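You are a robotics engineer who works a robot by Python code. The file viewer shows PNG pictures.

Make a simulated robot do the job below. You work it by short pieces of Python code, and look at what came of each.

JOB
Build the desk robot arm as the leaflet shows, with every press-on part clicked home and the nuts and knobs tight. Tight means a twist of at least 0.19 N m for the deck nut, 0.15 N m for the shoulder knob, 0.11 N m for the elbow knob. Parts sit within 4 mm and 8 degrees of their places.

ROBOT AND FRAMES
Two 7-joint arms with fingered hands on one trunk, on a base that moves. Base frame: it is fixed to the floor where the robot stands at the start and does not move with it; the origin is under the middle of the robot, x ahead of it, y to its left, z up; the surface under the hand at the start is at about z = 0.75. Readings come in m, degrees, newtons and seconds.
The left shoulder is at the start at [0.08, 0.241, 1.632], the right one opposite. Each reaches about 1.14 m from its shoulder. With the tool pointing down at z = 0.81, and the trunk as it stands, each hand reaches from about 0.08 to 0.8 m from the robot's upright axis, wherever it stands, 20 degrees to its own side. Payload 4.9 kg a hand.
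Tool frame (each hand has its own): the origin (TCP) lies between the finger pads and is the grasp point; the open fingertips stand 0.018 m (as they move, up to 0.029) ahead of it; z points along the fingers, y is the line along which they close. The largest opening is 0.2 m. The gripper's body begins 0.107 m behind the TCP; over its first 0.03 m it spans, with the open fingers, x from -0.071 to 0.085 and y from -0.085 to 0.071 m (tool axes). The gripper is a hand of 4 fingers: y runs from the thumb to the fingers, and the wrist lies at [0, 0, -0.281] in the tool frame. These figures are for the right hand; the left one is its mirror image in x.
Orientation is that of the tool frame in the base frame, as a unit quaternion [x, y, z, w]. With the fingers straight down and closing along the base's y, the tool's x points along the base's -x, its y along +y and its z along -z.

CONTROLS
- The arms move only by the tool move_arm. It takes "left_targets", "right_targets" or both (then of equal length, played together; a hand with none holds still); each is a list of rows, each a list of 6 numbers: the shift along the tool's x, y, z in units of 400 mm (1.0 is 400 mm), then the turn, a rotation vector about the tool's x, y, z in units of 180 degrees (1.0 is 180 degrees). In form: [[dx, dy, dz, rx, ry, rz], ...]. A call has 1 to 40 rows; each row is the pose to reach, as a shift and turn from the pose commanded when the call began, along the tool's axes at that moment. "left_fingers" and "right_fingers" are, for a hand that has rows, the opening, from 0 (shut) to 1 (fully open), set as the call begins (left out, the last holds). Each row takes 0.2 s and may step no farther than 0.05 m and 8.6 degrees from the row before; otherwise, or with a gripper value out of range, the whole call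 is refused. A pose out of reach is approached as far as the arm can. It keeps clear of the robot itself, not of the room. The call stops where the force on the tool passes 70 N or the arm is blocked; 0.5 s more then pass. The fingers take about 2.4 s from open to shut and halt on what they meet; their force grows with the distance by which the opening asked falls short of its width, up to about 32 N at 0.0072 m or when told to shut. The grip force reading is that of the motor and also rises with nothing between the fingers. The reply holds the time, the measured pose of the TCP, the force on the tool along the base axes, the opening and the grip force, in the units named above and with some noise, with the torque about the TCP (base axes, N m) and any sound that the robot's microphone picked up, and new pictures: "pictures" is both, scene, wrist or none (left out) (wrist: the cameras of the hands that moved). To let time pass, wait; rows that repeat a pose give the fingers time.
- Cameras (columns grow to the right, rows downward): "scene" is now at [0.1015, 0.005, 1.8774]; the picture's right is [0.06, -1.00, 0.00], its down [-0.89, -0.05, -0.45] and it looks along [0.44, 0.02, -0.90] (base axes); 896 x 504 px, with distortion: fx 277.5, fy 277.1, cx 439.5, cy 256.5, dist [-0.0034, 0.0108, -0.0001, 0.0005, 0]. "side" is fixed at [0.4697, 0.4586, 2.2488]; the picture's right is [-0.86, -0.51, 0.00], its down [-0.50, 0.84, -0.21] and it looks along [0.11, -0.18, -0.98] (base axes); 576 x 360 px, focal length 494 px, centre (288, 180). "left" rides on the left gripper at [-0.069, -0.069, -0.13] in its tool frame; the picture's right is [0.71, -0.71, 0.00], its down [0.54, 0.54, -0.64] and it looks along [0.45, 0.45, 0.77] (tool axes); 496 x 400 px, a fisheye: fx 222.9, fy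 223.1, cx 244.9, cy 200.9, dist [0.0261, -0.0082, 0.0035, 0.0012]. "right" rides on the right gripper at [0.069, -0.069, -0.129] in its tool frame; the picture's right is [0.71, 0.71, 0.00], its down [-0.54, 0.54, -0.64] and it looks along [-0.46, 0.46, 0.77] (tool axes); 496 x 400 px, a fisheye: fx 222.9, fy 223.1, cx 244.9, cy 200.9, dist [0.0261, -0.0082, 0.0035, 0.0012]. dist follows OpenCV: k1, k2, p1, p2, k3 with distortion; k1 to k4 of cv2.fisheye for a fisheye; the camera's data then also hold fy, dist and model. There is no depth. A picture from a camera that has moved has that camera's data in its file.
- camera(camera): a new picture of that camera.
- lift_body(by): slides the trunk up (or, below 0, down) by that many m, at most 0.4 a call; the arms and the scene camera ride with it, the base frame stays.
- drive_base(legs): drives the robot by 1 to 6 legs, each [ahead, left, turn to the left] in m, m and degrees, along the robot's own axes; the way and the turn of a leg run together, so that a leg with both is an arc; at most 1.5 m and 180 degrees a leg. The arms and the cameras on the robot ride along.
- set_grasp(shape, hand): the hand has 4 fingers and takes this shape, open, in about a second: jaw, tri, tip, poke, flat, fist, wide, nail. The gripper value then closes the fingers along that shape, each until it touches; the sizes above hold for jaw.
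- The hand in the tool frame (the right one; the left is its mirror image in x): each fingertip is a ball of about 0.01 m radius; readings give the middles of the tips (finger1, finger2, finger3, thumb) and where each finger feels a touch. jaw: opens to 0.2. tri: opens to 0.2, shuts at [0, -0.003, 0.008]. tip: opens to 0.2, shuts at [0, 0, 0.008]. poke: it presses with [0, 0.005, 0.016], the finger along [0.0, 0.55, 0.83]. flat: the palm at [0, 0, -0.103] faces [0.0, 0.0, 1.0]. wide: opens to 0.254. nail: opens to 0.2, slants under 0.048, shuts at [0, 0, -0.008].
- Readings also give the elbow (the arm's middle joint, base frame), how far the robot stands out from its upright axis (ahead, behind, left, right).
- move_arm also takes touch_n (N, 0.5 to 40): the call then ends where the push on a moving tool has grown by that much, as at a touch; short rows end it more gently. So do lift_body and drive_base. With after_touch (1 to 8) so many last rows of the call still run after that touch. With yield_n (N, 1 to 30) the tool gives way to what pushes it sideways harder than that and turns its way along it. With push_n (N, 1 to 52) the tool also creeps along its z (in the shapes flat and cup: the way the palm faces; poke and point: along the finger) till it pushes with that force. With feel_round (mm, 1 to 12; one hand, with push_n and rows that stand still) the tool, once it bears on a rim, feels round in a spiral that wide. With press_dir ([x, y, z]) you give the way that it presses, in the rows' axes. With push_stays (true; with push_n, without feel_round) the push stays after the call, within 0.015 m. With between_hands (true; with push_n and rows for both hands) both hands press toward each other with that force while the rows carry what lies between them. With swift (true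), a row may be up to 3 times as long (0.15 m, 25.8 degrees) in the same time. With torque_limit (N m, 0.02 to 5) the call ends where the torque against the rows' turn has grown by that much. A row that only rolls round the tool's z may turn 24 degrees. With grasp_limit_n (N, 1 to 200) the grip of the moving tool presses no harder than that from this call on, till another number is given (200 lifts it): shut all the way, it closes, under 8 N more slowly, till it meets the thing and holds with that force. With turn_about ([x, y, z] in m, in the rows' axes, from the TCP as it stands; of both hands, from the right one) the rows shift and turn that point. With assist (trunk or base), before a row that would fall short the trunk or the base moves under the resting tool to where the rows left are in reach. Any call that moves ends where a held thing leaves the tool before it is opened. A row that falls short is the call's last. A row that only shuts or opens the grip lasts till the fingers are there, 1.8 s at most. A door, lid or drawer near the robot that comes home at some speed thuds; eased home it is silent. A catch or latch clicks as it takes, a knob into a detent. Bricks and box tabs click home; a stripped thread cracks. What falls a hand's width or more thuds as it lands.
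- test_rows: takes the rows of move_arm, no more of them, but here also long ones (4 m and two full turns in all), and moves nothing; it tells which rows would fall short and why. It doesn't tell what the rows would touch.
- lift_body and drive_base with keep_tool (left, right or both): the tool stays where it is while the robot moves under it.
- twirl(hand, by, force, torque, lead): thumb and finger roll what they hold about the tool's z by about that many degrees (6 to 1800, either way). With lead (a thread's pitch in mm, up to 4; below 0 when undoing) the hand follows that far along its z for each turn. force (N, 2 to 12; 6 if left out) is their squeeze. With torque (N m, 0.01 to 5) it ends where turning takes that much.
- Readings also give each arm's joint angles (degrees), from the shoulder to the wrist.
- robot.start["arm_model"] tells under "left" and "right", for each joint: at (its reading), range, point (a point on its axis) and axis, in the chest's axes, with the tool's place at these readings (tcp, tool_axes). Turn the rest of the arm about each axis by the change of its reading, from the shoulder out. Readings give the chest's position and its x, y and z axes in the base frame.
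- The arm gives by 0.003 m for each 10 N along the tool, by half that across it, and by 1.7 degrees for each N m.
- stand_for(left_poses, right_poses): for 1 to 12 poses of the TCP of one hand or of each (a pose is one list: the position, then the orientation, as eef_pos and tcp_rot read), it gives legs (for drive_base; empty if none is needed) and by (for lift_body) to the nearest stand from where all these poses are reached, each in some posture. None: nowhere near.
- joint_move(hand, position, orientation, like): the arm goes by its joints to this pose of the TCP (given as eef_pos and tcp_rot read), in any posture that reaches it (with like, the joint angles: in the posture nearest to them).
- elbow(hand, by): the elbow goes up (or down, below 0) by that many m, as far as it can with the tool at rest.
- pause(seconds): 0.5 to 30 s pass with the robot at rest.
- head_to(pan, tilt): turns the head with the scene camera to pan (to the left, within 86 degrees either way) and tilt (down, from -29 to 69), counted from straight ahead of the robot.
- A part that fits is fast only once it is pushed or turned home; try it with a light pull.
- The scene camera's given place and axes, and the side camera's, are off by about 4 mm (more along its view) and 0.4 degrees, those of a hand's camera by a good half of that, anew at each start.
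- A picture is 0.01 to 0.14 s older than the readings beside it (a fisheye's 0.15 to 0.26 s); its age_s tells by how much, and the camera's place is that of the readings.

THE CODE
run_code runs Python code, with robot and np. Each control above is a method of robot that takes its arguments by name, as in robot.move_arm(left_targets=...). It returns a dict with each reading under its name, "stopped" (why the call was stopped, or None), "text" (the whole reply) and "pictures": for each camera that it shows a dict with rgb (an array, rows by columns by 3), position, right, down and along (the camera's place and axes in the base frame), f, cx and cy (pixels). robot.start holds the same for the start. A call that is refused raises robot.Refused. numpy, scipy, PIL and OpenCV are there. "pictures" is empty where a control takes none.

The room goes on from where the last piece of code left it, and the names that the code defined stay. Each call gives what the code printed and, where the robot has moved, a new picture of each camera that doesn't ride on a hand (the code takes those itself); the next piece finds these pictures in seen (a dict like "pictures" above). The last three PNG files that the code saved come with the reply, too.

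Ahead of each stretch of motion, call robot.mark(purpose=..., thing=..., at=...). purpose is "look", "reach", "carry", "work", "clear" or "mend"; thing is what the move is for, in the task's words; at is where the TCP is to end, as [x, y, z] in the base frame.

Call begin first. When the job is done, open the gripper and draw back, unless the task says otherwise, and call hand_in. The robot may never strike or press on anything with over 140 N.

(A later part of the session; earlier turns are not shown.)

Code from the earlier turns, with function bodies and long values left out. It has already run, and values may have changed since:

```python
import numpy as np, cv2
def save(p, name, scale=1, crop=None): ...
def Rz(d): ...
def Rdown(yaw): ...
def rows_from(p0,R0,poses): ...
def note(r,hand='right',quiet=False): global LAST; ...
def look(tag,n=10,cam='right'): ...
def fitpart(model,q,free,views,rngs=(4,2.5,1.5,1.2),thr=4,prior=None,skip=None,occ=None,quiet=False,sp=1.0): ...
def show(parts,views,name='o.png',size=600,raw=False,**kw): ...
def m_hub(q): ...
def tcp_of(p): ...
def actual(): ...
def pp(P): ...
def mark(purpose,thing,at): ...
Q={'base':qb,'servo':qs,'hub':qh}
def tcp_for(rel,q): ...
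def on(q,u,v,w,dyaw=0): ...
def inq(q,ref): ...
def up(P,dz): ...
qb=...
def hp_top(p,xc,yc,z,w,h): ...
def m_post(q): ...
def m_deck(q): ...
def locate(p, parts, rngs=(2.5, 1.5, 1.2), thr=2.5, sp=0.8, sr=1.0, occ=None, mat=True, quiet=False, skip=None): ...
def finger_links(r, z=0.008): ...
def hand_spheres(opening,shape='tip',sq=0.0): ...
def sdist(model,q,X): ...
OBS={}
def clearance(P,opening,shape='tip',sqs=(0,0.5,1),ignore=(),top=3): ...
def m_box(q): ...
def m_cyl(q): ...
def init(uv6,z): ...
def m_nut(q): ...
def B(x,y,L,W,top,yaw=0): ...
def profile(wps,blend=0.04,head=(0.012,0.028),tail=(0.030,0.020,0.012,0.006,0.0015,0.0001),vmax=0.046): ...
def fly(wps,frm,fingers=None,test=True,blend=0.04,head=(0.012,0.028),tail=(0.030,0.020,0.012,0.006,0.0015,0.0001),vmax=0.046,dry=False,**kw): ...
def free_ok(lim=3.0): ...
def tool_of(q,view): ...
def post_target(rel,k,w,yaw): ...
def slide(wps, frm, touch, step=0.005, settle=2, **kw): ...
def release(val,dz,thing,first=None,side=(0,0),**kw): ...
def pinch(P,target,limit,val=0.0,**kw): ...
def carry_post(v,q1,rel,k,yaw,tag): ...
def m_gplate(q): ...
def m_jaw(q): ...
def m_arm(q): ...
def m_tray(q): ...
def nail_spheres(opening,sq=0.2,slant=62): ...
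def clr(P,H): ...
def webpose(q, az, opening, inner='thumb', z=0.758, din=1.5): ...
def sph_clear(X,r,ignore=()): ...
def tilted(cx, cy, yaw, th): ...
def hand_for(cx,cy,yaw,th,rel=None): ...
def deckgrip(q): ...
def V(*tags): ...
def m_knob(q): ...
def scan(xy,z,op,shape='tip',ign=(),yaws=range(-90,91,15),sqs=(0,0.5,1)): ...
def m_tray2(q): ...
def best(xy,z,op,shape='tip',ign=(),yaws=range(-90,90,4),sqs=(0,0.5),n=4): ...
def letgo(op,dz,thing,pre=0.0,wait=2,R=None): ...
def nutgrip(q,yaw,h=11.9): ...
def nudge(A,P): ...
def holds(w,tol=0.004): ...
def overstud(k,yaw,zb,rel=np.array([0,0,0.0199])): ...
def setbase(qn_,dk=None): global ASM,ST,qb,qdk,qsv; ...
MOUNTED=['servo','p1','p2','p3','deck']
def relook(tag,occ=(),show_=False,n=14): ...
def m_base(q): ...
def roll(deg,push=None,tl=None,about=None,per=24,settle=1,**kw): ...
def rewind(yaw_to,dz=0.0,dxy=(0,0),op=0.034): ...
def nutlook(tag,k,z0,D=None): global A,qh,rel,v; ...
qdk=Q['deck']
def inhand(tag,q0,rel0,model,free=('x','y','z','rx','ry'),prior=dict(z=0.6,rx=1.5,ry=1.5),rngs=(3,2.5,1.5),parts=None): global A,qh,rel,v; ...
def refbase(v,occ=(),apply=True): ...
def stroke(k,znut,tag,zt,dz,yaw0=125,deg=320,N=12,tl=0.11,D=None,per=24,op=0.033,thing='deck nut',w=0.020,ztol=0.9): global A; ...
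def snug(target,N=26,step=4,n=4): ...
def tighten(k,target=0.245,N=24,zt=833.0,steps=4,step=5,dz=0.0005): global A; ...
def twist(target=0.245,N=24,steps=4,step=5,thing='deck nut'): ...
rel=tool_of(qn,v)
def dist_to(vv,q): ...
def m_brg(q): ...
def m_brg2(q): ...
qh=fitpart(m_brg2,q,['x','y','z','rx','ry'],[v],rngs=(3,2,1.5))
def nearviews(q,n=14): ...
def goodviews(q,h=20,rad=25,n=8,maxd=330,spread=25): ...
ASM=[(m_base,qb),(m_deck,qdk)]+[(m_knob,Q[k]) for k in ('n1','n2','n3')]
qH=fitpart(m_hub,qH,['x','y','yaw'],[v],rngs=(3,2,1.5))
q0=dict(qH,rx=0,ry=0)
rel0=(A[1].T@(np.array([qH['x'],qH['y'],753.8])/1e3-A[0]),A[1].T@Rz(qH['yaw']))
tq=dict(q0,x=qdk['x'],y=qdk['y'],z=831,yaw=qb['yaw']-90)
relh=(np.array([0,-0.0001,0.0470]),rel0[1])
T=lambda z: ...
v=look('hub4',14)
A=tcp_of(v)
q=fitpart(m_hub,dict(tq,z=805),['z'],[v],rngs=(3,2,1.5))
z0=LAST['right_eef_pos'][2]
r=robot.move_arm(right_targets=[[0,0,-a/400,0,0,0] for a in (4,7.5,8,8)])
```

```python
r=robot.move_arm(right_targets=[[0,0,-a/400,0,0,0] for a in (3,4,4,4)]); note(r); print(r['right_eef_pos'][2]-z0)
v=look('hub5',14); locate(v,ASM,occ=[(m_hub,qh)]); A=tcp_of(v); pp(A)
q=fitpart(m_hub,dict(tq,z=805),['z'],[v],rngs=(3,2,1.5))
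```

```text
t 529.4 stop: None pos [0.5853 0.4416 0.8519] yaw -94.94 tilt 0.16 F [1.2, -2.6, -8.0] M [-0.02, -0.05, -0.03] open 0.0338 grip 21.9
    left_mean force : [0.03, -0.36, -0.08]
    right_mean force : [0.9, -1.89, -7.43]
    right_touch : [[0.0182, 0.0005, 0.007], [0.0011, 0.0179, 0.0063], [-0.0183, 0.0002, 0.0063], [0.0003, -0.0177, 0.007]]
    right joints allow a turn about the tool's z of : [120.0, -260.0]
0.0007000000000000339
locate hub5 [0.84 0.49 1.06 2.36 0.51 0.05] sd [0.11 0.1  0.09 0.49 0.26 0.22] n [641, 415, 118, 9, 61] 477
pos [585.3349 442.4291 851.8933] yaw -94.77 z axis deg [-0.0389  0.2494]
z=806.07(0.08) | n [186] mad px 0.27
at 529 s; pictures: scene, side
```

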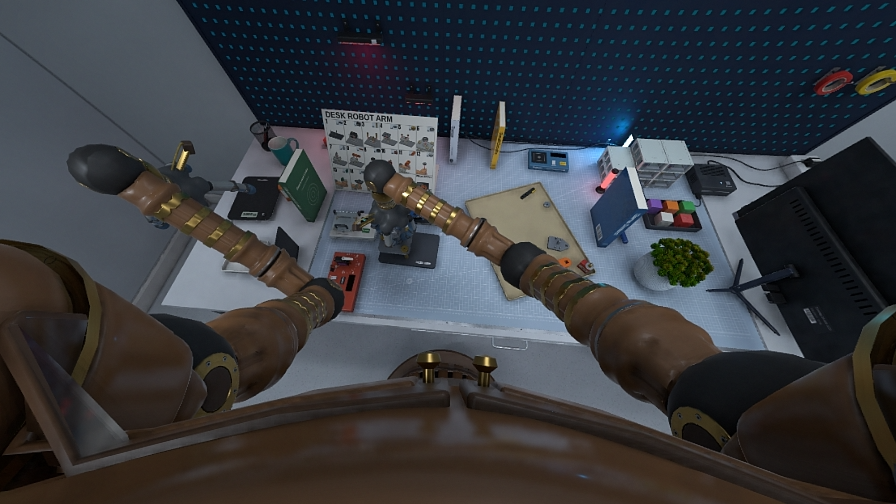

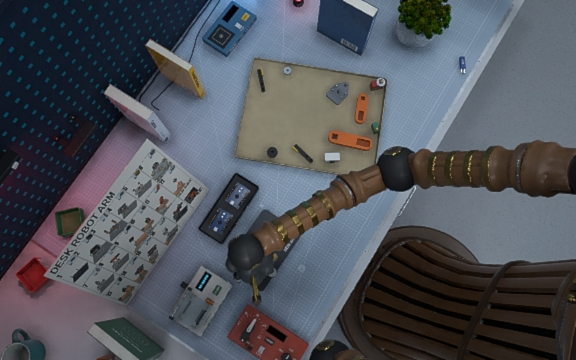

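```python
Q['hub']=dict(qH,x=qdk['x'],y=qdk['y'],z=805.5,yaw=qb['yaw']-90,rx=0,ry=0); OBS['hub']=(m_hub,Q['hub']); MOUNTED.append('hub')
print(Q.keys()); print(Q['long'],Q['short'])
qL=Q['long']; c=dict(x=qL['x']+50*np.cos(np.radians(qL['yaw'])),y=qL['y']+50*np.sin(np.radians(qL['yaw'])),z=754)
vs=goodviews(c,h=16,rad=45,maxd=350)
show([(m_arm,qL)],vs[:4],name='/tmp/o.png',size=600,raw=True)
```

```text
dict_keys(['base', 'servo', 'hub', 'deck', 'post', 'postA', 'postB', 'postC', 'nutA', 'nutB', 'knobS', 'knobE', 'brg', 'p1', 'p2', 'p3', 'gplate', 'jaw1', 'jaw2', 'long', 'short', 'tray', 'nutC', 'n2', 'n1', 'n3'])
{'x': 571.4631821775389, 'y': -10.403666463361615, 'z': 754, 'yaw': 197.62885887727046, 'L': 100.13839229238674, 'r': 19.623319862351778, 'H': 15.840078074375286, 'sq': 17.397604096573513, 'pu': 91.1679835752077, 'pl': 41.198115110486356, 'pw': 20.9743222456374, 'pd': 12} {'x': 556.0334144094891, 'y': -166.9482523679479, 'z': 754, 'yaw': 111.94058237772695, 'L': 65.52891669882403, 'r': 16.908020710681406, 'H': 12.76539588178443, 'sq': 12.105992859765777, 'pu': 57.36973453571062, 'pl': 31.423891657291566, 'pw': 16.6027183025015, 'pd': 10}
[('nutC1', 168)]
at 529 s; pictures: o.png
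```

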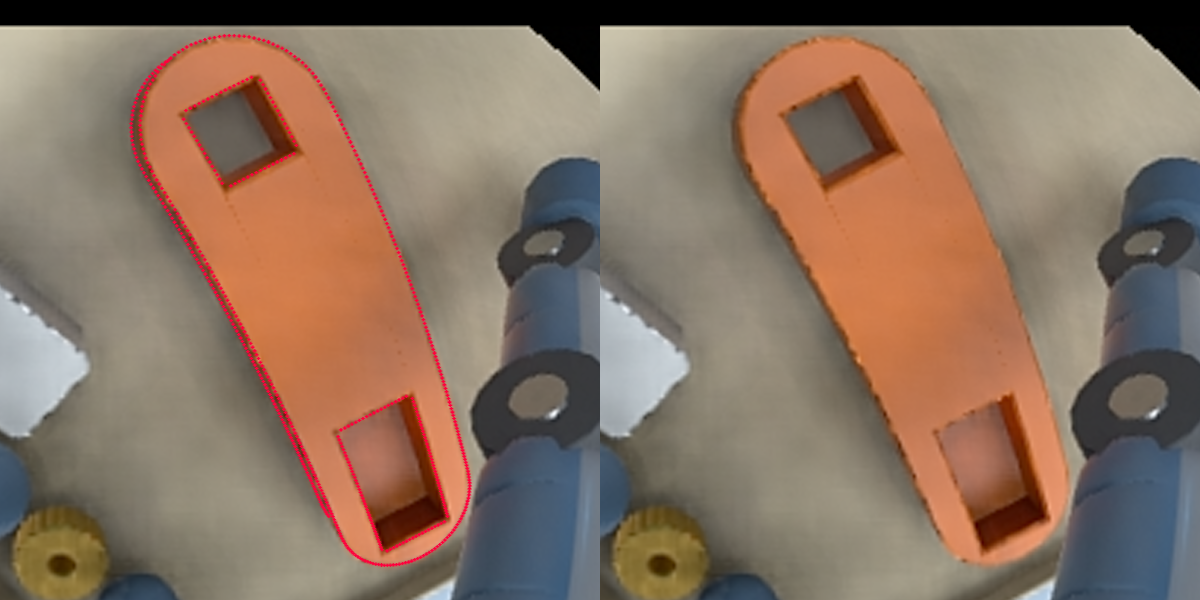

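View /tmp/o.png

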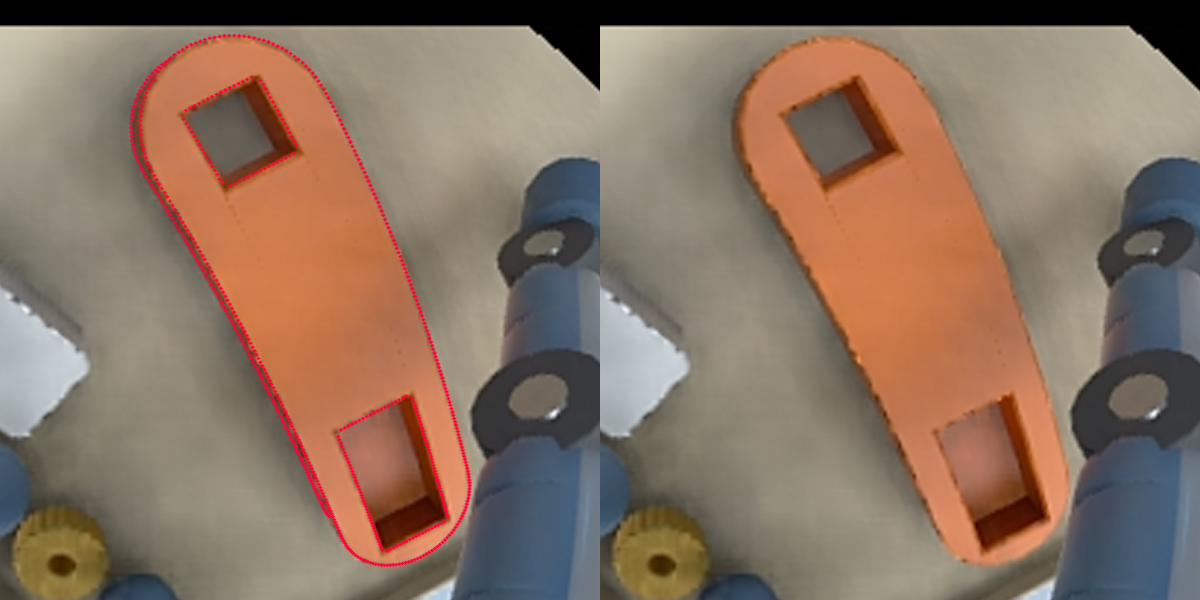

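```python
def armgrip(q,u,h=11.6,flip=False):
    p=on(q,u,0,0); return (np.array([p['x'],p['y'],753.8+h+8])/1e3,Rdown(q['yaw']-360*(q['yaw']>140)+180*flip))
for u in (20,25,30,35,40,45,50):
    P=armgrip(qL,u); print(u,P[0].round(4),clearance(P,0.052,'tip',(0,0.5),('long',)),clearance(P,0.040,'tip',(0.8,1),()))
```

```text
20 [ 0.5524 -0.0165  0.7734] [('cam', (-9.9, 4)), ('tray', (2.7, 3)), ('short', (30.4, 2))] [('tray', (-8.3, 3)), ('cam', (-8.0, 4)), ('long', (-0.1, 2))]
25 [ 0.5476 -0.018   0.7734] [('cam', (-10.1, 4)), ('tray', (6.1, 3)), ('short', (26.9, 2))] [('cam', (-8.5, 4)), ('tray', (-8.3, 3)), ('long', (-0.1, 2))]
30 [ 0.5429 -0.0195  0.7734] [('cam', (-6.8, 4)), ('tray', (10.0, 3)), ('short', (23.5, 2))] [('cam', (-6.2, 4)), ('tray', (-6.1, 3)), ('long', (-0.1, 2))]
35 [ 0.5381 -0.021   0.7734] [('cam', (-3.0, 4)), ('tray', (14.2, 3)), ('short', (20.6, 2))] [('cam', (-2.1, 4)), ('tray', (-1.9, 3)), ('long', (-0.1, 2))]
40 [ 0.5333 -0.0225  0.7734] [('cam', (1.4, 4)), ('short', (17.9, 2)), ('tray', (18.6, 3))] [('long', (-0.1, 2)), ('tray', (2.4, 3)), ('cam', (2.5, 4))]
45 [ 0.5286 -0.024   0.7734] [('cam', (6.0, 4)), ('short', (15.3, 2)), ('tray', (23.2, 3))] [('long', (-0.1, 2)), ('cam', (7.1, 4)), ('tray', (7.1, 3))]
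50 [ 0.5238 -0.0255  0.7734] [('cam', (10.7, 4)), ('short', (13.2, 2)), ('tray', (27.8, 3))] [('long', (-0.1, 2)), ('cam', (11.8, 4)), ('tray', (11.9, 3))]
at 529 s; pictures: none, as the robot has not moved
```

```python
A=actual(); E=up(A,0.056)
mark('clear','hub',E[0])
poses=[up(A,-0.003)]*2+profile([A,E],head=(0.004,0.012,0.022),tail=(0.012,),vmax=0.03)
r=robot.move_arm(right_targets=rows_from(up(A,0.0)[0],A[1],poses),right_fingers=0.056/0.2); note(r)
v=look('hub6',14); locate(v,ASM,occ=[(m_hub,Q['hub'])]); 
q=fitpart(m_hub,Q['hub'],['x','y','z','yaw'],[v],rngs=(3,2,1.5)); print(inq(q,qdk))
Pg=armgrip(qL,46)
mark('reach','long arm',Pg[0])
r=robot.set_grasp(shape='tip',hand='right'); note(r)
A=actual()
r=fly([(np.array([0.56,0.25,0.905]),Rdown(-120)),up(Pg,0.07),up(Pg,0.024)],A,fingers=0.054/0.2,blend=0.04)
v=look('long0',12); locate(v,[]); A=tcp_of(v); pp(A)
qL=fitpart(m_arm,dict(qL,z=753.8),['x','y','yaw'],[v],rngs=(3,2,1.5))
show([(m_arm,qL)],[v],name='/tmp/o.png',size=700,raw=True)
save(v,'a.png',2.5)
```

```text
t 531.3 stop: None pos [0.5824 0.4432 0.912 ] yaw -94.78 tilt 0.16 F [0.4, 0.5, -0.7] M [-0.02, -0.02, -0.01] open 0.0567 grip 0.1
    right joints allow a turn about the tool's z of : [120.0, -260.0]
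locate hub6 [ 0.89 -0.03 -1.33  2.29  1.26 -0.21] sd [0.14 0.12 0.12 0.45 0.33 0.28] n [725, 551, 150, 60, 143] 456
x=584.90(0.09) y=442.85(0.10) z=807.84(0.26) yaw=-2.78(0.68) | n [477] mad px 0.17
[  0.6458   0.7369   1.2117 -88.6382]
t 532.2 stop: None pos [0.5825 0.4429 0.912 ] yaw -94.78 tilt 0.11 F [-1.2, 0.1, 0.5] M [0.0, -0.02, 0.01] open 0.191 grip 0.0
t 536.4 stop: None pos [ 0.5268 -0.0224  0.7953] yaw -162.51 tilt 0.16 F [0.3, -0.1, -0.1] M [0.0, 0.0, -0.02] open 0.0554 grip 0.1
    right joints allow a turn about the tool's z of : [130.0, -320.0]
locate long0 [ 1.01 -1.13  0.53 -0.13  0.18  0.42] sd [0.15 0.22 0.16 0.62 0.52 0.5 ] n [] 235
pos [527.9383 -25.1771 794.3109] yaw -162.48 z axis deg [-0.1414  0.0213]
x=571.50(0.04) y=-10.35(0.03) yaw=197.61(0.03) | n [627] mad px 0.22
at 536 s; pictures: scene, side, o.png, a.png
```

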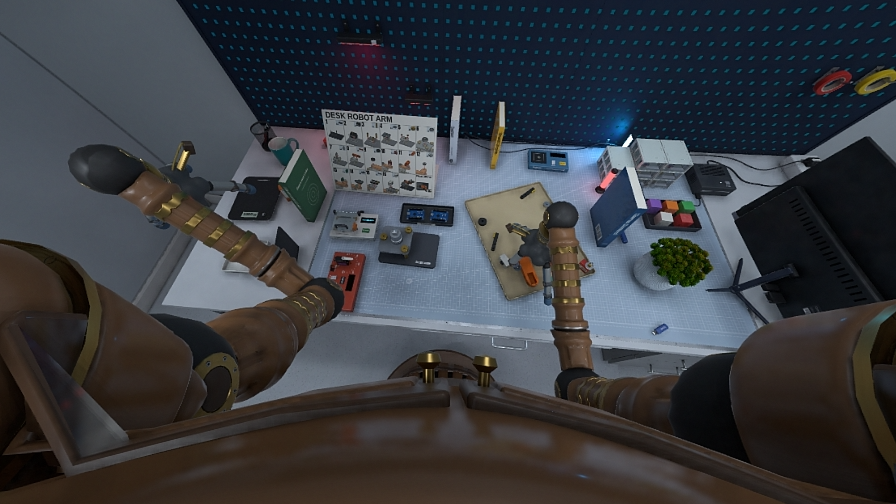

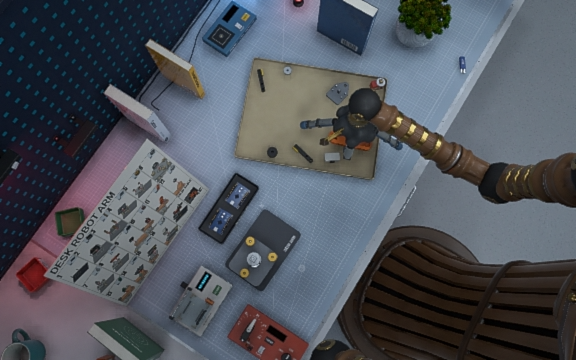

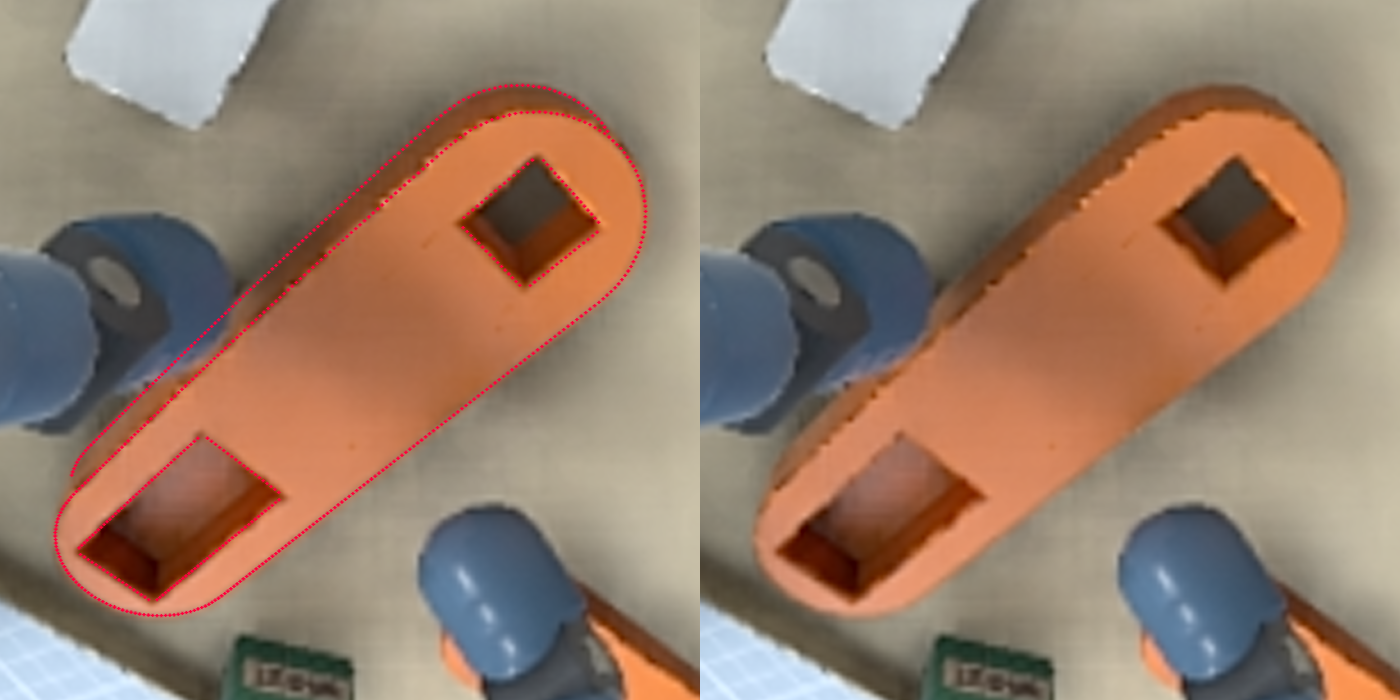

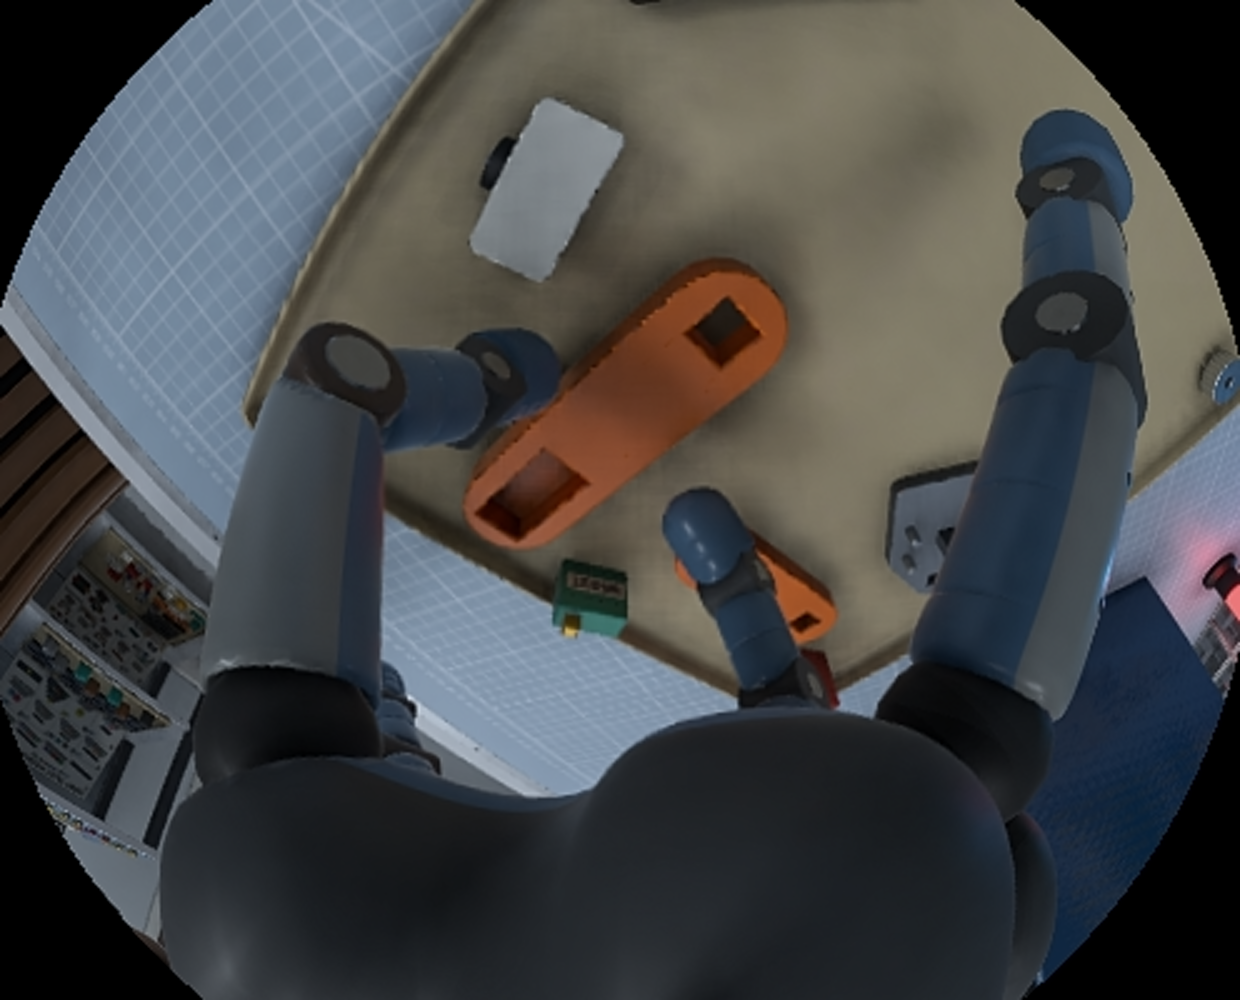

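```python
Pg=armgrip(qL,46,h=11.3)
r=slide([up(Pg,0.016),Pg],A,3.0,step=0.005)
v=look('long1',12); locate(v,[(m_arm,qL)]); A=tcp_of(v); pp(A); print((Pg[0]-A[0])*1e3, LAST['right_force'])
```

```text
t 538.7 stop: stopped in row 7 (right hand): the force on the tool changed by as much as was asked; the commanded pose now lies on the row's line, as far along as the tool got pos [ 0.5266 -0.0215  0.773 ] yaw -162.64 tilt 0.11 F [-0.8, -0.4, 3.7] M [-0.07, 0.01, -0.03] open 0.0542 grip 0.1
    right_touch : [None, [0.0017, 0.0351, 0.0199], None, None]
    right joints allow a turn about the tool's z of : [130.0, -320.0]
    stopped in row 7 (right hand) : the force on the tool changed by as much as was asked; the commanded pose now lies on the row's line, as far along as the tool got
locate long1 [ 0.6   0.39 -0.37  0.03 -0.34 -1.21] sd [0.11 0.09 0.09 0.39 0.46 0.38] n [655] 191
pos [526.6942 -23.7268 772.3946] yaw -162.53 z axis deg [-0.1266  0.0192]
[ 0.958  -0.5424  0.7054] [-0.8, -0.4, 3.7]
at 539 s; pictures: scene, side
```

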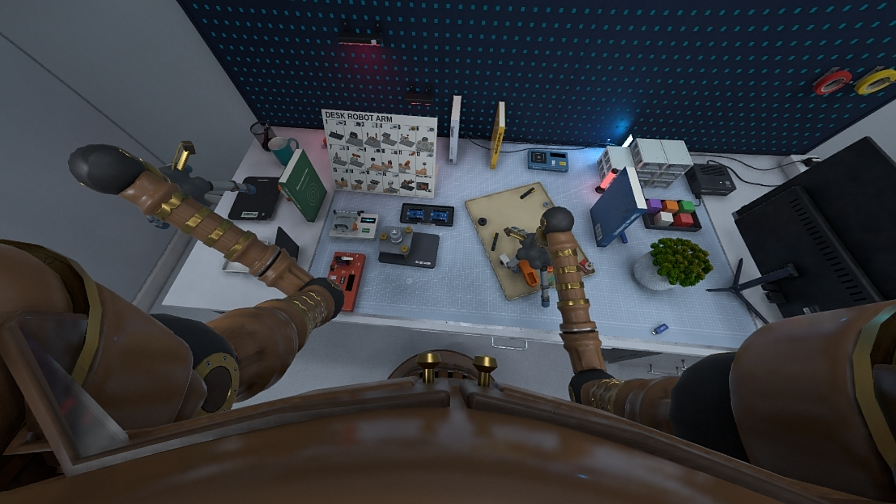

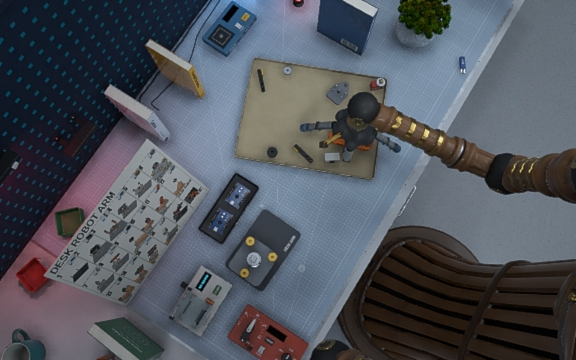

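```python
q0=dict(qL,rx=0,ry=0)
r=robot.move_arm(right_targets=[[0,0,-0.0008/0.4,0,0,0]],right_fingers=0.0,grasp_limit_n=14); note(r); holds(0.036,0.005)
Pg2=(Pg[0]+Pg[1]@[ (Pg[1].T@(A[0]-Pg[0]))[0],0,0],Pg[1])
rel0=(Pg2[1].T@(np.array([qL['x'],qL['y'],753.8])/1e3-Pg2[0]),Pg2[1].T@Rz(qL['yaw']))
tq=dict(q0,x=qdk['x'],y=qdk['y'],z=877,yaw=qb['yaw']+180)
Pp=tcp_for(rel0,tq); pp(Pp)
mark('carry','long arm',up(Pp,-0.021)[0])
A=actual()
r=fly([up(A,0.06),(np.array([0.56,0.20,0.925]),Rdown(-115)),up(Pp,0.028),Pp],A,head=(0.004,0.012,0.025),blend=0.02)
inhand('long2',q0,rel0,m_arm,free=('x','y','z','rx','ry','yaw'),prior=dict(z=0.8,rx=1,ry=2,yaw=1),parts=ASM+[(m_hub,Q['hub'])])
print(inq(qh,tq))
show([(m_arm,qh),(m_hub,Q['hub'])],[v],name='/tmp/o.png',size=800,raw=True)
```

```text
t 539.4 stop: None pos [ 0.527  -0.0228  0.7744] yaw -162.64 tilt 0.16 F [1.2, 0.5, -0.1] M [-0.04, -0.02, 0.01] open 0.0373 grip 0.0
    right_touch : [None, [-0.0002, 0.02, 0.0094], None, [-0.0003, -0.0204, 0.0085]]
    right joints allow a turn about the tool's z of : [130.0, -320.0]
pos [582.2205 395.525  896.3   ] yaw -94.14 z axis deg [0. 0.]
t 543.9 stop: None pos [0.5822 0.3967 0.8988] yaw -94.30 tilt 0.36 F [-0.5, -0.2, -0.5] M [0.02, -0.01, -0.01] open 0.0368 grip 14.1
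    right_touch : [None, [-0.0004, 0.0192, 0.0078], None, [-0.0004, -0.0199, 0.0074]]
    right joints allow a turn about the tool's z of : [120.0, -260.0]
locate long2 [ 0.29 -0.39  0.59  0.56  0.96 -0.04] sd [0.13 0.11 0.1  0.49 0.29 0.27] n [490, 474, 151, 151, 305] 453
pos [581.8305 396.6483 899.4398] yaw -94.24 z axis deg [0.295  0.2986]
x=585.00(0.09) y=443.49(0.05) z=881.51(0.17) rx=0.66(0.10) ry=-1.58(0.15) yaw=-93.97(0.05) | n [592] mad px 0.24
in hand mm [46.8501 -0.3853 18.1874] axis [-0.4563 -1.2502] yaw rel 0.26
[-1.2944 -0.6885  4.5124  0.1627]
at 544 s; pictures: scene, side, o.png
```

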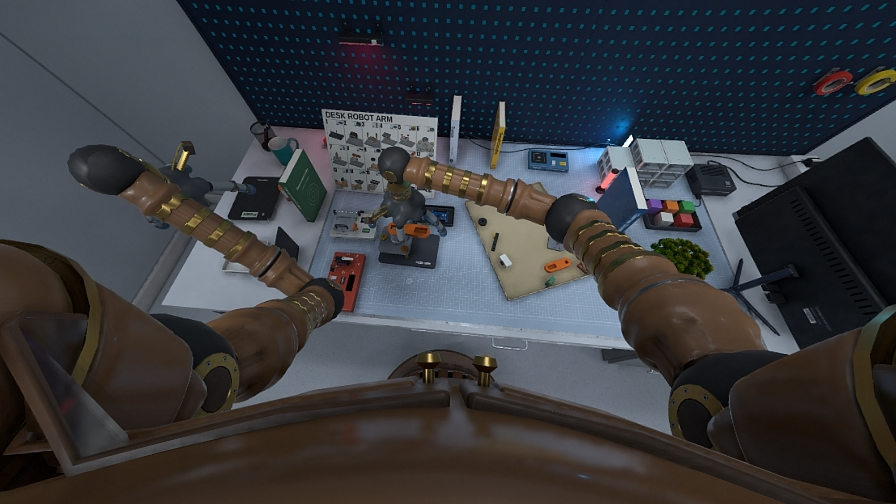

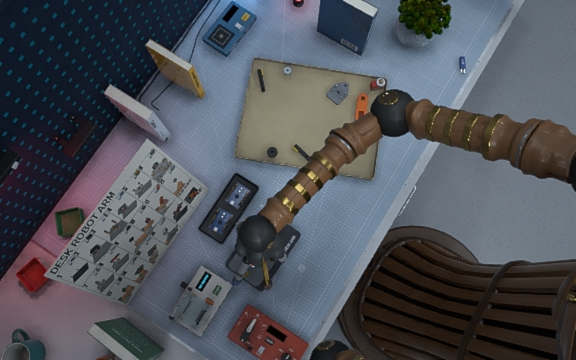

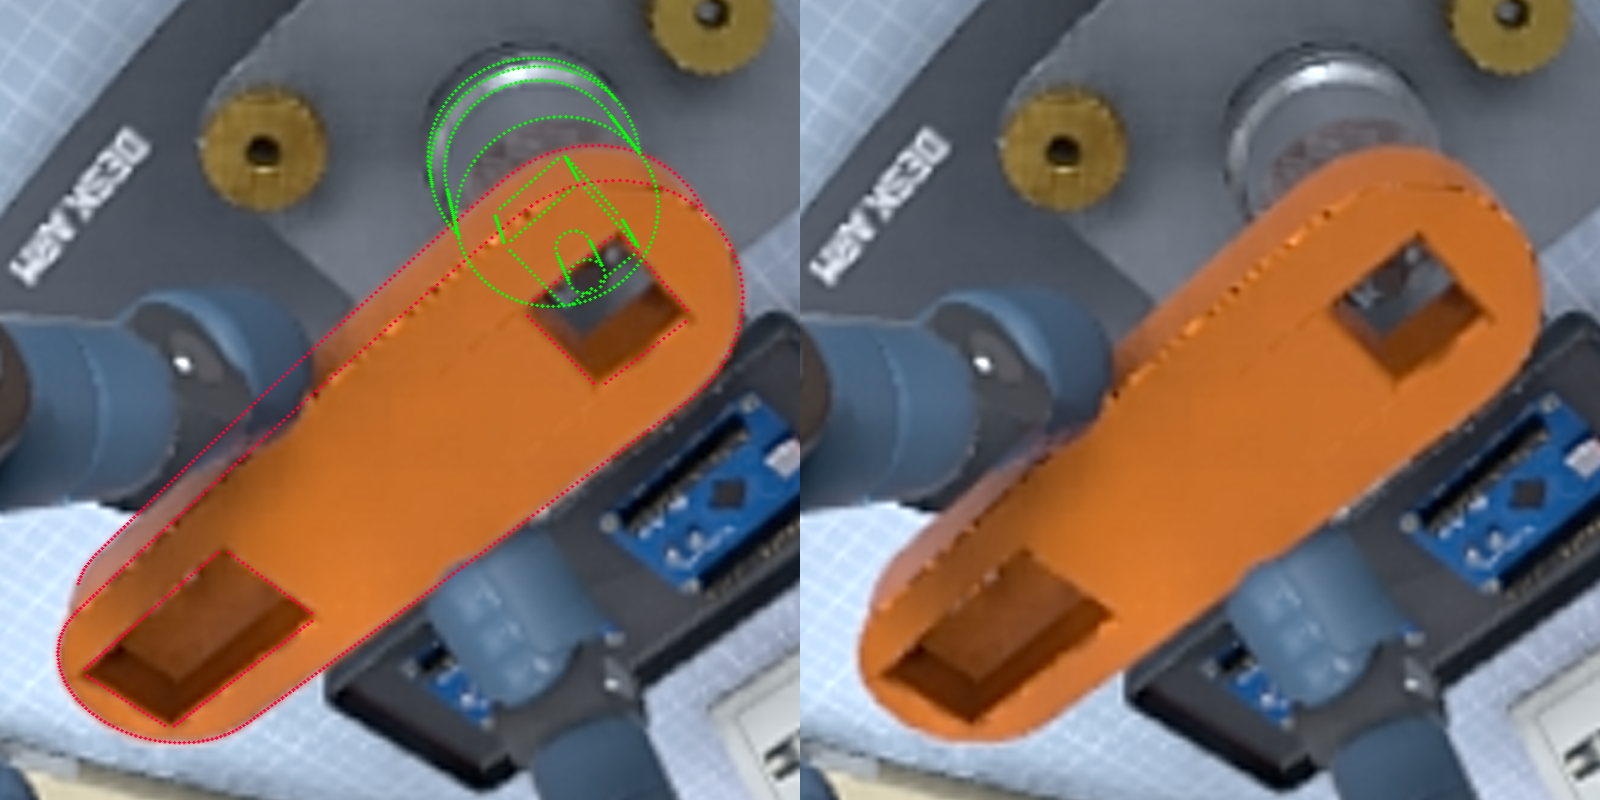

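```python
qq=fitpart(m_hub,Q['hub'],['x','y','z'],V('hub6','long2','hub4'),rngs=(3,2,1.5),occ=None,quiet=False); print(inq(qq,qdk))
qq=fitpart(m_hub,Q['hub'],['z','yaw'],V('hub6'),rngs=(3,2,1.5))
tq=dict(tq,rx=0,ry=0)
relx=(np.array([0.0468,-0.0002,0.0188]),rel[1])
T=lambda z: tcp_for(relx,dict(tq,z=z))
pp(T(873))
```

```text
x=585.15(0.05) y=442.55(0.05) z=806.89(0.13) | n [185, 468, 343] mad px 0.22
[  0.361    0.4678   0.2591 -90.    ]
z=806.05(0.08) yaw=-2.58(0.61) | n [478] mad px 0.18
pos [582.6184 395.5943 892.1632] yaw -94.41 z axis deg [-1.2816 -0.3588]
at 544 s; pictures: none, as the robot has not moved
```

```python
tq.update(x=585.3,y=442.4)
r=slide([T(875),T(852.5)],A,4.0,step=0.004)
inhand('long3',q0,relx,m_arm,free=('x','y','z','rx','ry','yaw'),prior=dict(z=0.8,rx=1,ry=2,yaw=1),parts=ASM)
print(inq(qh,tq))
show([(m_arm,qh),(m_hub,Q['hub'])],[v],name='/tmp/o.png',size=800,raw=True)
```

```text
t 546.5 stop: stopped in row 9 (right hand): the force on the tool changed by as much as was asked; the commanded pose now lies on the row's line, as far along as the tool got pos [0.5828 0.397  0.8743] yaw -94.30 tilt 1.34 F [-0.3, 0.9, 2.1] M [0.01, -0.03, 0.03] open 0.0368 grip 13.9
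    right_touch : [None, [0.0002, 0.0199, 0.0081], None, [0.0002, -0.0199, 0.0071]]
    right joints allow a turn about the tool's z of : [110.0, -260.0]
    stopped in row 9 (right hand) : the force on the tool changed by as much as was asked; the commanded pose now lies on the row's line, as far along as the tool got
locate long3 [ 1.17  0.69  0.14  2.16 -1.53  1.58] sd [0.1  0.09 0.09 0.41 0.26 0.24] n [489, 543, 151, 150, 17] 460
pos [583.344  395.3912 874.4203] yaw -94.20 z axis deg [-1.2162 -0.3974]
x=585.53(0.10) y=442.82(0.05) z=858.03(0.18) rx=2.77(0.10) ry=-0.39(0.14) yaw=-93.33(0.06) | n [590] mad px 0.22
in hand mm [47.6024 -0.9591 16.0086] axis [-3.2785 -1.3676] yaw rel 0.87
[ -0.4391   0.1966 -18.9677   0.8109]
at 546 s; pictures: scene, side, o.png
```

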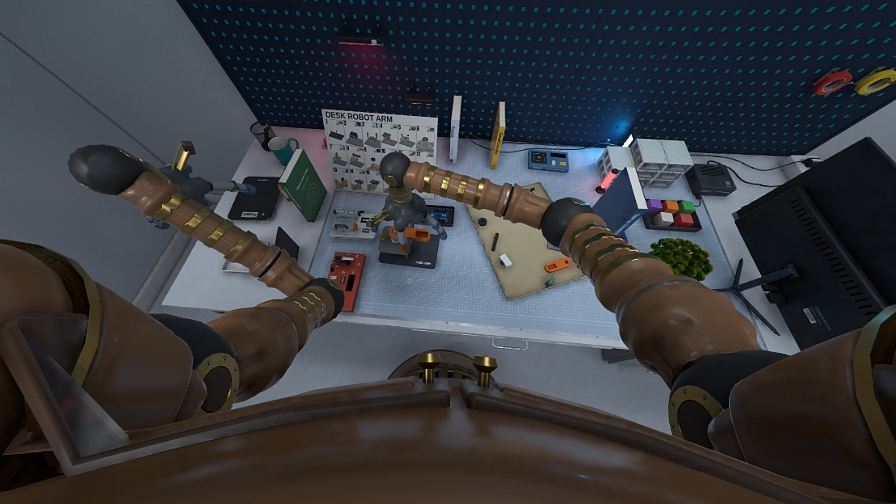

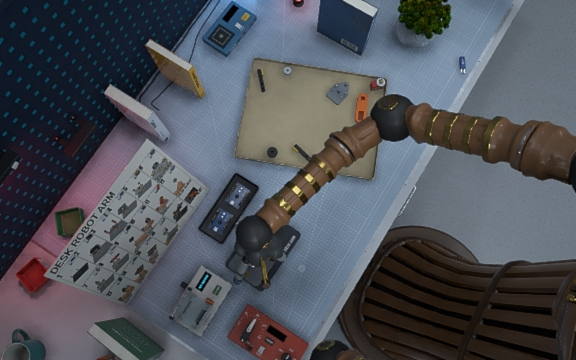

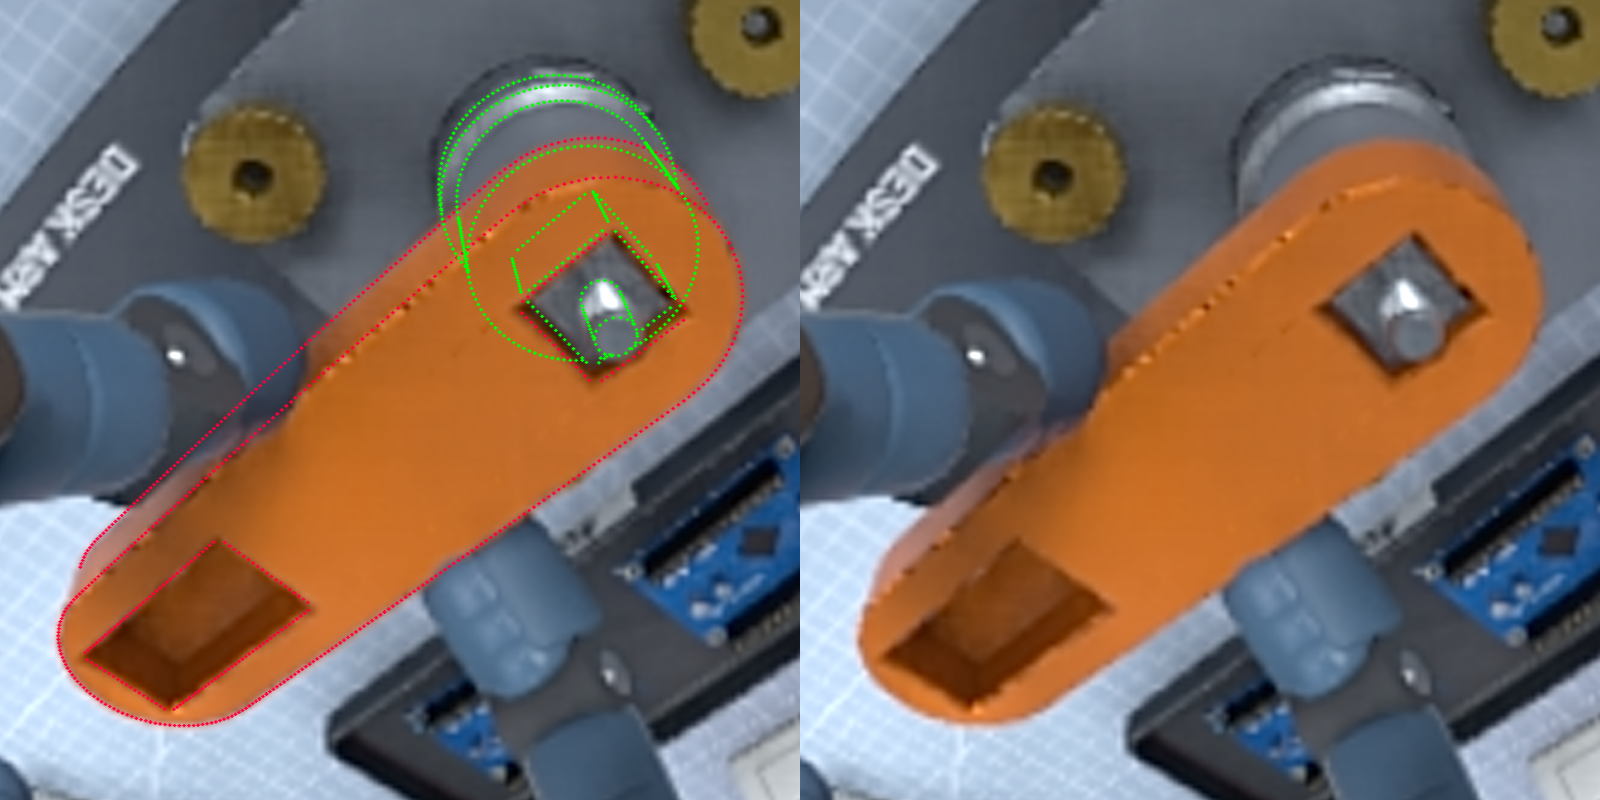

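```python
A0=A; Pr=(np.array([0.5853,0.4424,0.8917]),Rdown(qb['yaw']-180))
mark('clear','long arm',up(A,0.03)[0])
poses=[up(A,0.0007)]*2+[up(A,d) for d in (0.005,0.013,0.022)]
r=robot.move_arm(right_targets=rows_from(A[0],A[1],poses),right_fingers=0.048/0.2); note(r)
mark('reach','long arm',Pr[0])
A=poses[-1]
r=fly([(A[0]+[0.001,0.012,0.009],Pr[1]),up(Pr,0.014),up(Pr,0.006)],A,fingers=0.014/0.2,head=(0.005,0.012),tail=(0.006,0.002,0.0001),vmax=0.012,blend=0.004)
v=look('long4',14); locate(v,ASM,occ=[(m_arm,qh)]); A=tcp_of(v); pp(A)
qh=fitpart(m_arm,qh,['x','y','z','rx','ry','yaw'],[v],rngs=(4,3,2,1.5)); print(inq(qh,tq))
show([(m_arm,qh),(m_hub,Q['hub'])],[v],name='/tmp/o.png',size=800,raw=True)
```

```text
t 548.7 stop: None pos [0.5826 0.3963 0.8979] yaw -94.30 tilt 1.34 F [-0.1, 0.8, 0.7] M [-0.01, 0.0, -0.02] open 0.0483 grip 0.1
    right joints allow a turn about the tool's z of : [120.0, -260.0]
t 550.7 stop: None pos [0.585  0.4422 0.899 ] yaw -94.13 tilt 0.32 F [-0.4, 0.3, 0.3] M [-0.02, 0.0, 0.0] open 0.0158 grip 0.1
    right joints allow a turn about the tool's z of : [110.0, -260.0]
locate long4 [ 0.79 -0.91  0.65  2.03  0.79  0.29] sd [0.13 0.12 0.11 0.47 0.29 0.25] n [761, 656, 151, 153] 565
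pos [585.0361 442.4935 898.1075] yaw -94.23 z axis deg [-0.3256  0.0585]
x=585.23(0.16) y=442.72(0.17) z=858.88(0.35) rx=3.06(0.14) ry=-0.50(0.30) yaw=-93.32(0.08) | n [349] mad px 0.18
[ -0.3146  -0.088  -18.1184   0.8209]
at 551 s; pictures: scene, side, o.png
```

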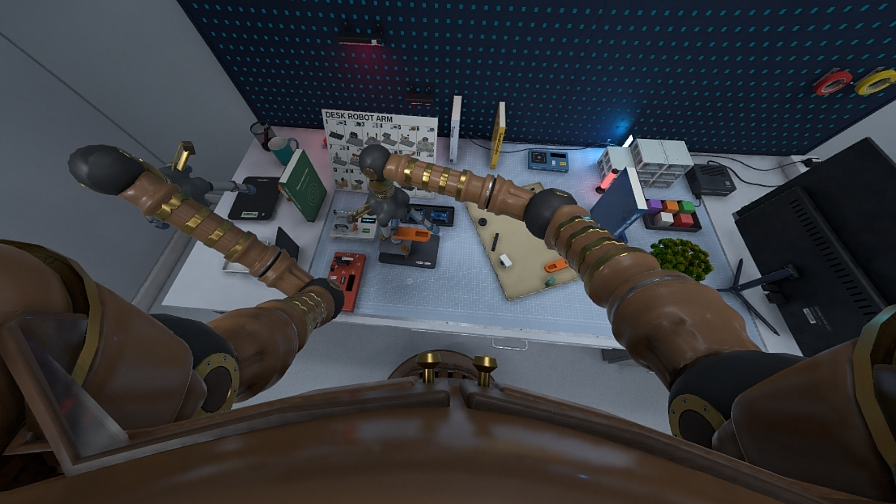

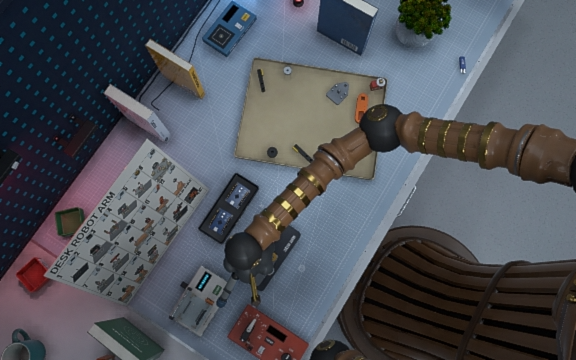

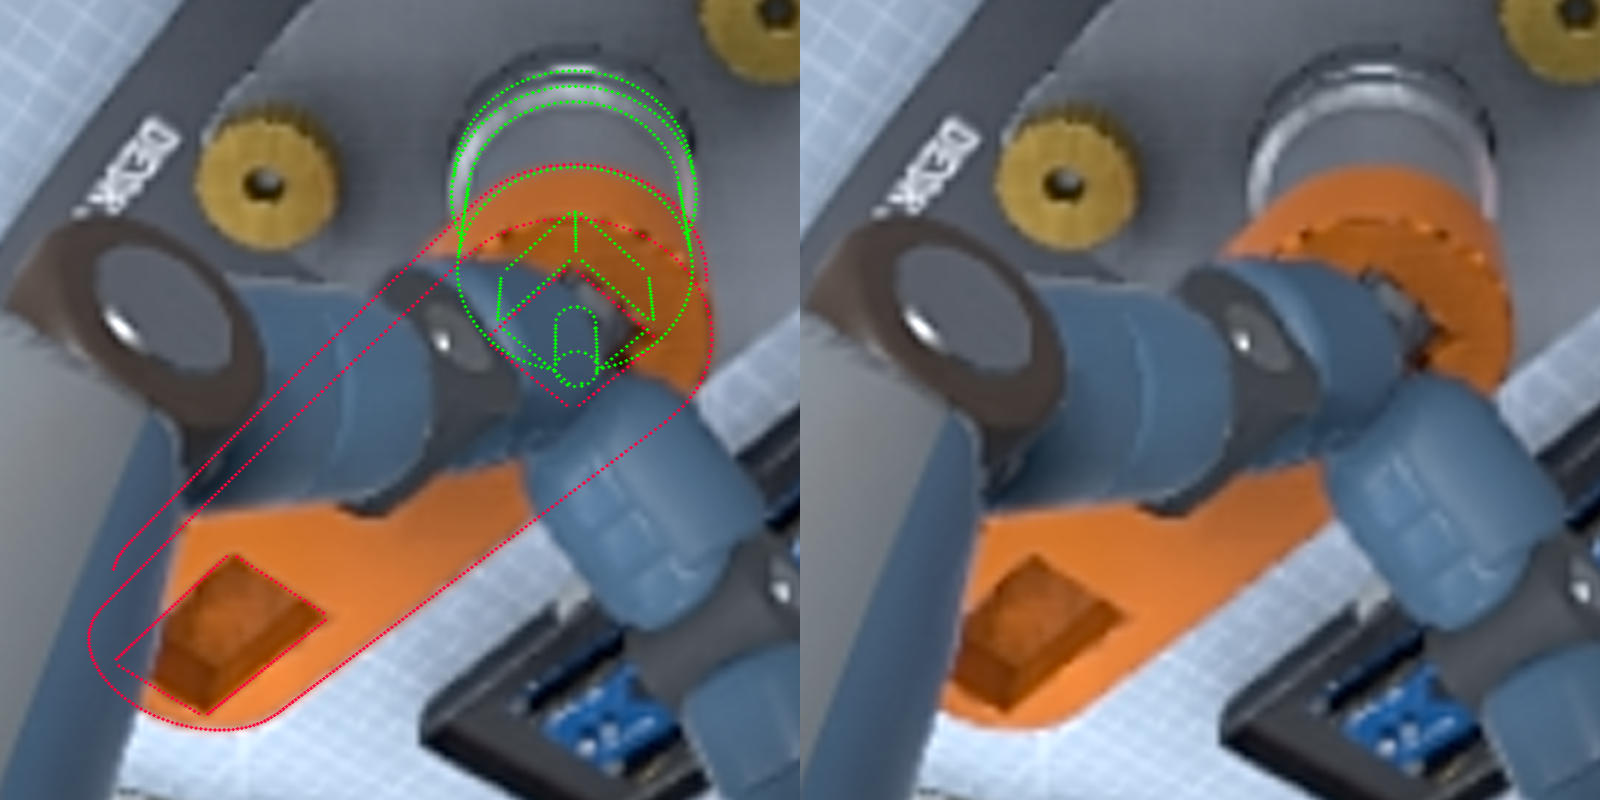

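```python
mark('work','long arm',Pr[0])
r=robot.move_arm(right_targets=[[0,0,a/400,0,0,0] for a in (2,4,4,4,4,4,4,4)],right_fingers=0.012/0.2,push_n=18); note(r)
v=look('long5',14); locate(v,ASM,occ=[(m_arm,qh)]); A=tcp_of(v); pp(A)
qh=fitpart(m_arm,qh,['x','y','z','rx','ry','yaw'],[v],rngs=(5,3,2,1.5)); print(inq(qh,tq))
```

```text
t 552.8 stop: None pos [0.5848 0.4423 0.8867] yaw -94.30 tilt 0.51 F [-2.6, -0.3, 17.4] M [0.0, 0.18, 0.0] open 0.0163 grip 14.4
    left_mean force : [0.18, -0.05, 0.06]
    right_mean force : [-1.53, -1.37, 16.59]
    right_touch : [None, [0.0015, 0.0057, 0.0065], None, [0.0002, -0.007, 0.0102]]
    right joints allow a turn about the tool's z of : [110.0, -260.0]
    heard : snap
locate long5 [1.86 0.06 0.21 1.69 1.   1.61] sd [0.12 0.11 0.1  0.45 0.29 0.26] n [719, 624, 152, 147] 541
pos [585.5802 442.3942 887.2745] yaw -94.20 z axis deg [-0.5287  0.1944]
x=585.32(0.16) y=442.13(0.16) z=856.88(0.32) rx=0.65(0.15) ry=-0.29(0.39) yaw=-92.89(0.09) | n [322] mad px 0.18
[  0.2641   0.04   -20.1221   1.2424]
at 553 s; pictures: scene, side
```

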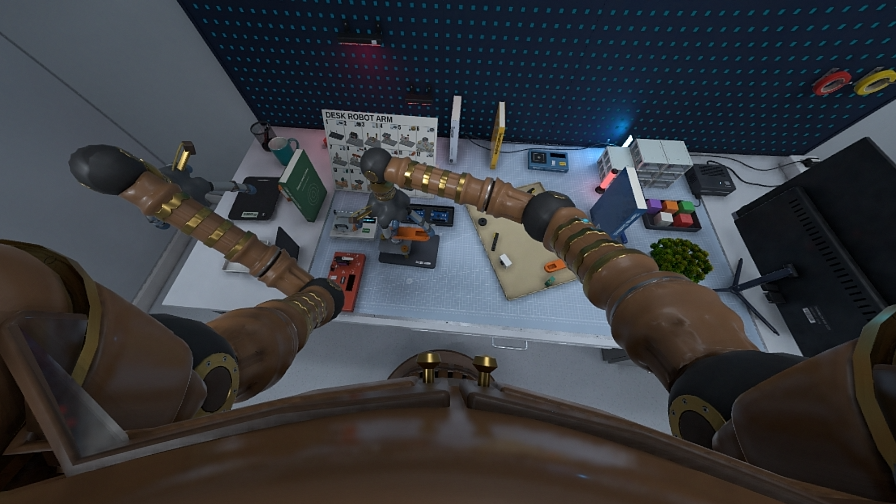

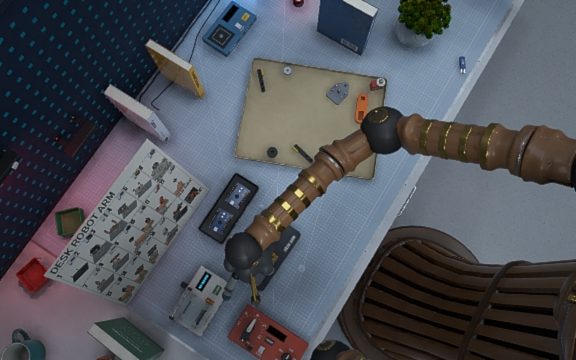

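```python
Q['long']=dict(qh,x=585.3,y=442.3,z=856.7,rx=0,ry=0); OBS['long']=(m_arm,Q['long']); MOUNTED.append('long')
Q['hub'].update(x=585.3,y=442.3,z=806.6)
qS=Q['knobS']; print(qS,Q['knobE'])
vs=goodviews(qS,h=14,rad=17)
qS=fitpart(m_knob,dict(qS,z=753.8),['x','y','D','H','d'],vs,rngs=(2.5,2,1.5,1.2))
show([(m_knob,qS)],vs[:6],name='/tmp/o.png',size=400,raw=True)
best((qS['x'],qS['y']),0.7732,0.044,'jaw',('knobS',),yaws=range(0,90,4),n=4)
```

```text
{'x': 712.9631220962298, 'y': 131.3353881067154, 'z': 754, 'yaw': 0, 'D': 33.08714735164503, 'd': 7.830621332821731, 'H': 13.776715808003107} {'x': 811.9225461031219, 'y': -126.64276431388265, 'z': 754, 'yaw': 0, 'D': 25.241299528344936, 'd': 5.748171377773682, 'H': 12.07308718963237}
[('brg1', 160), ('nutA0', 209), ('postC2', 232), ('postB0', 248), ('hub1', 265), ('hub0', 285), ('deck4', 303), ('servo_g3', 309)]
Traceback (most recent call last):
  File "code216", line 5, in <module>
    qS=fitpart(m_knob,dict(qS,z=753.8),['x','y','D','H','d'],vs,rngs=(2.5,2,1.5,1.2))
  File "code111", line 6, in m_knob
    def m_knob(q): return [cyl(0,0,q['D'],q['hn'],q['H']),cyl(0,0,q['dn'],0,q['hn'],e='bv'),cyl(0,0,q['d'],0,q['H'],neg=True,e='t')]
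                                          ~^^^^^^
KeyError: 'hn'
at 553 s; pictures: none, as the robot has not moved
```

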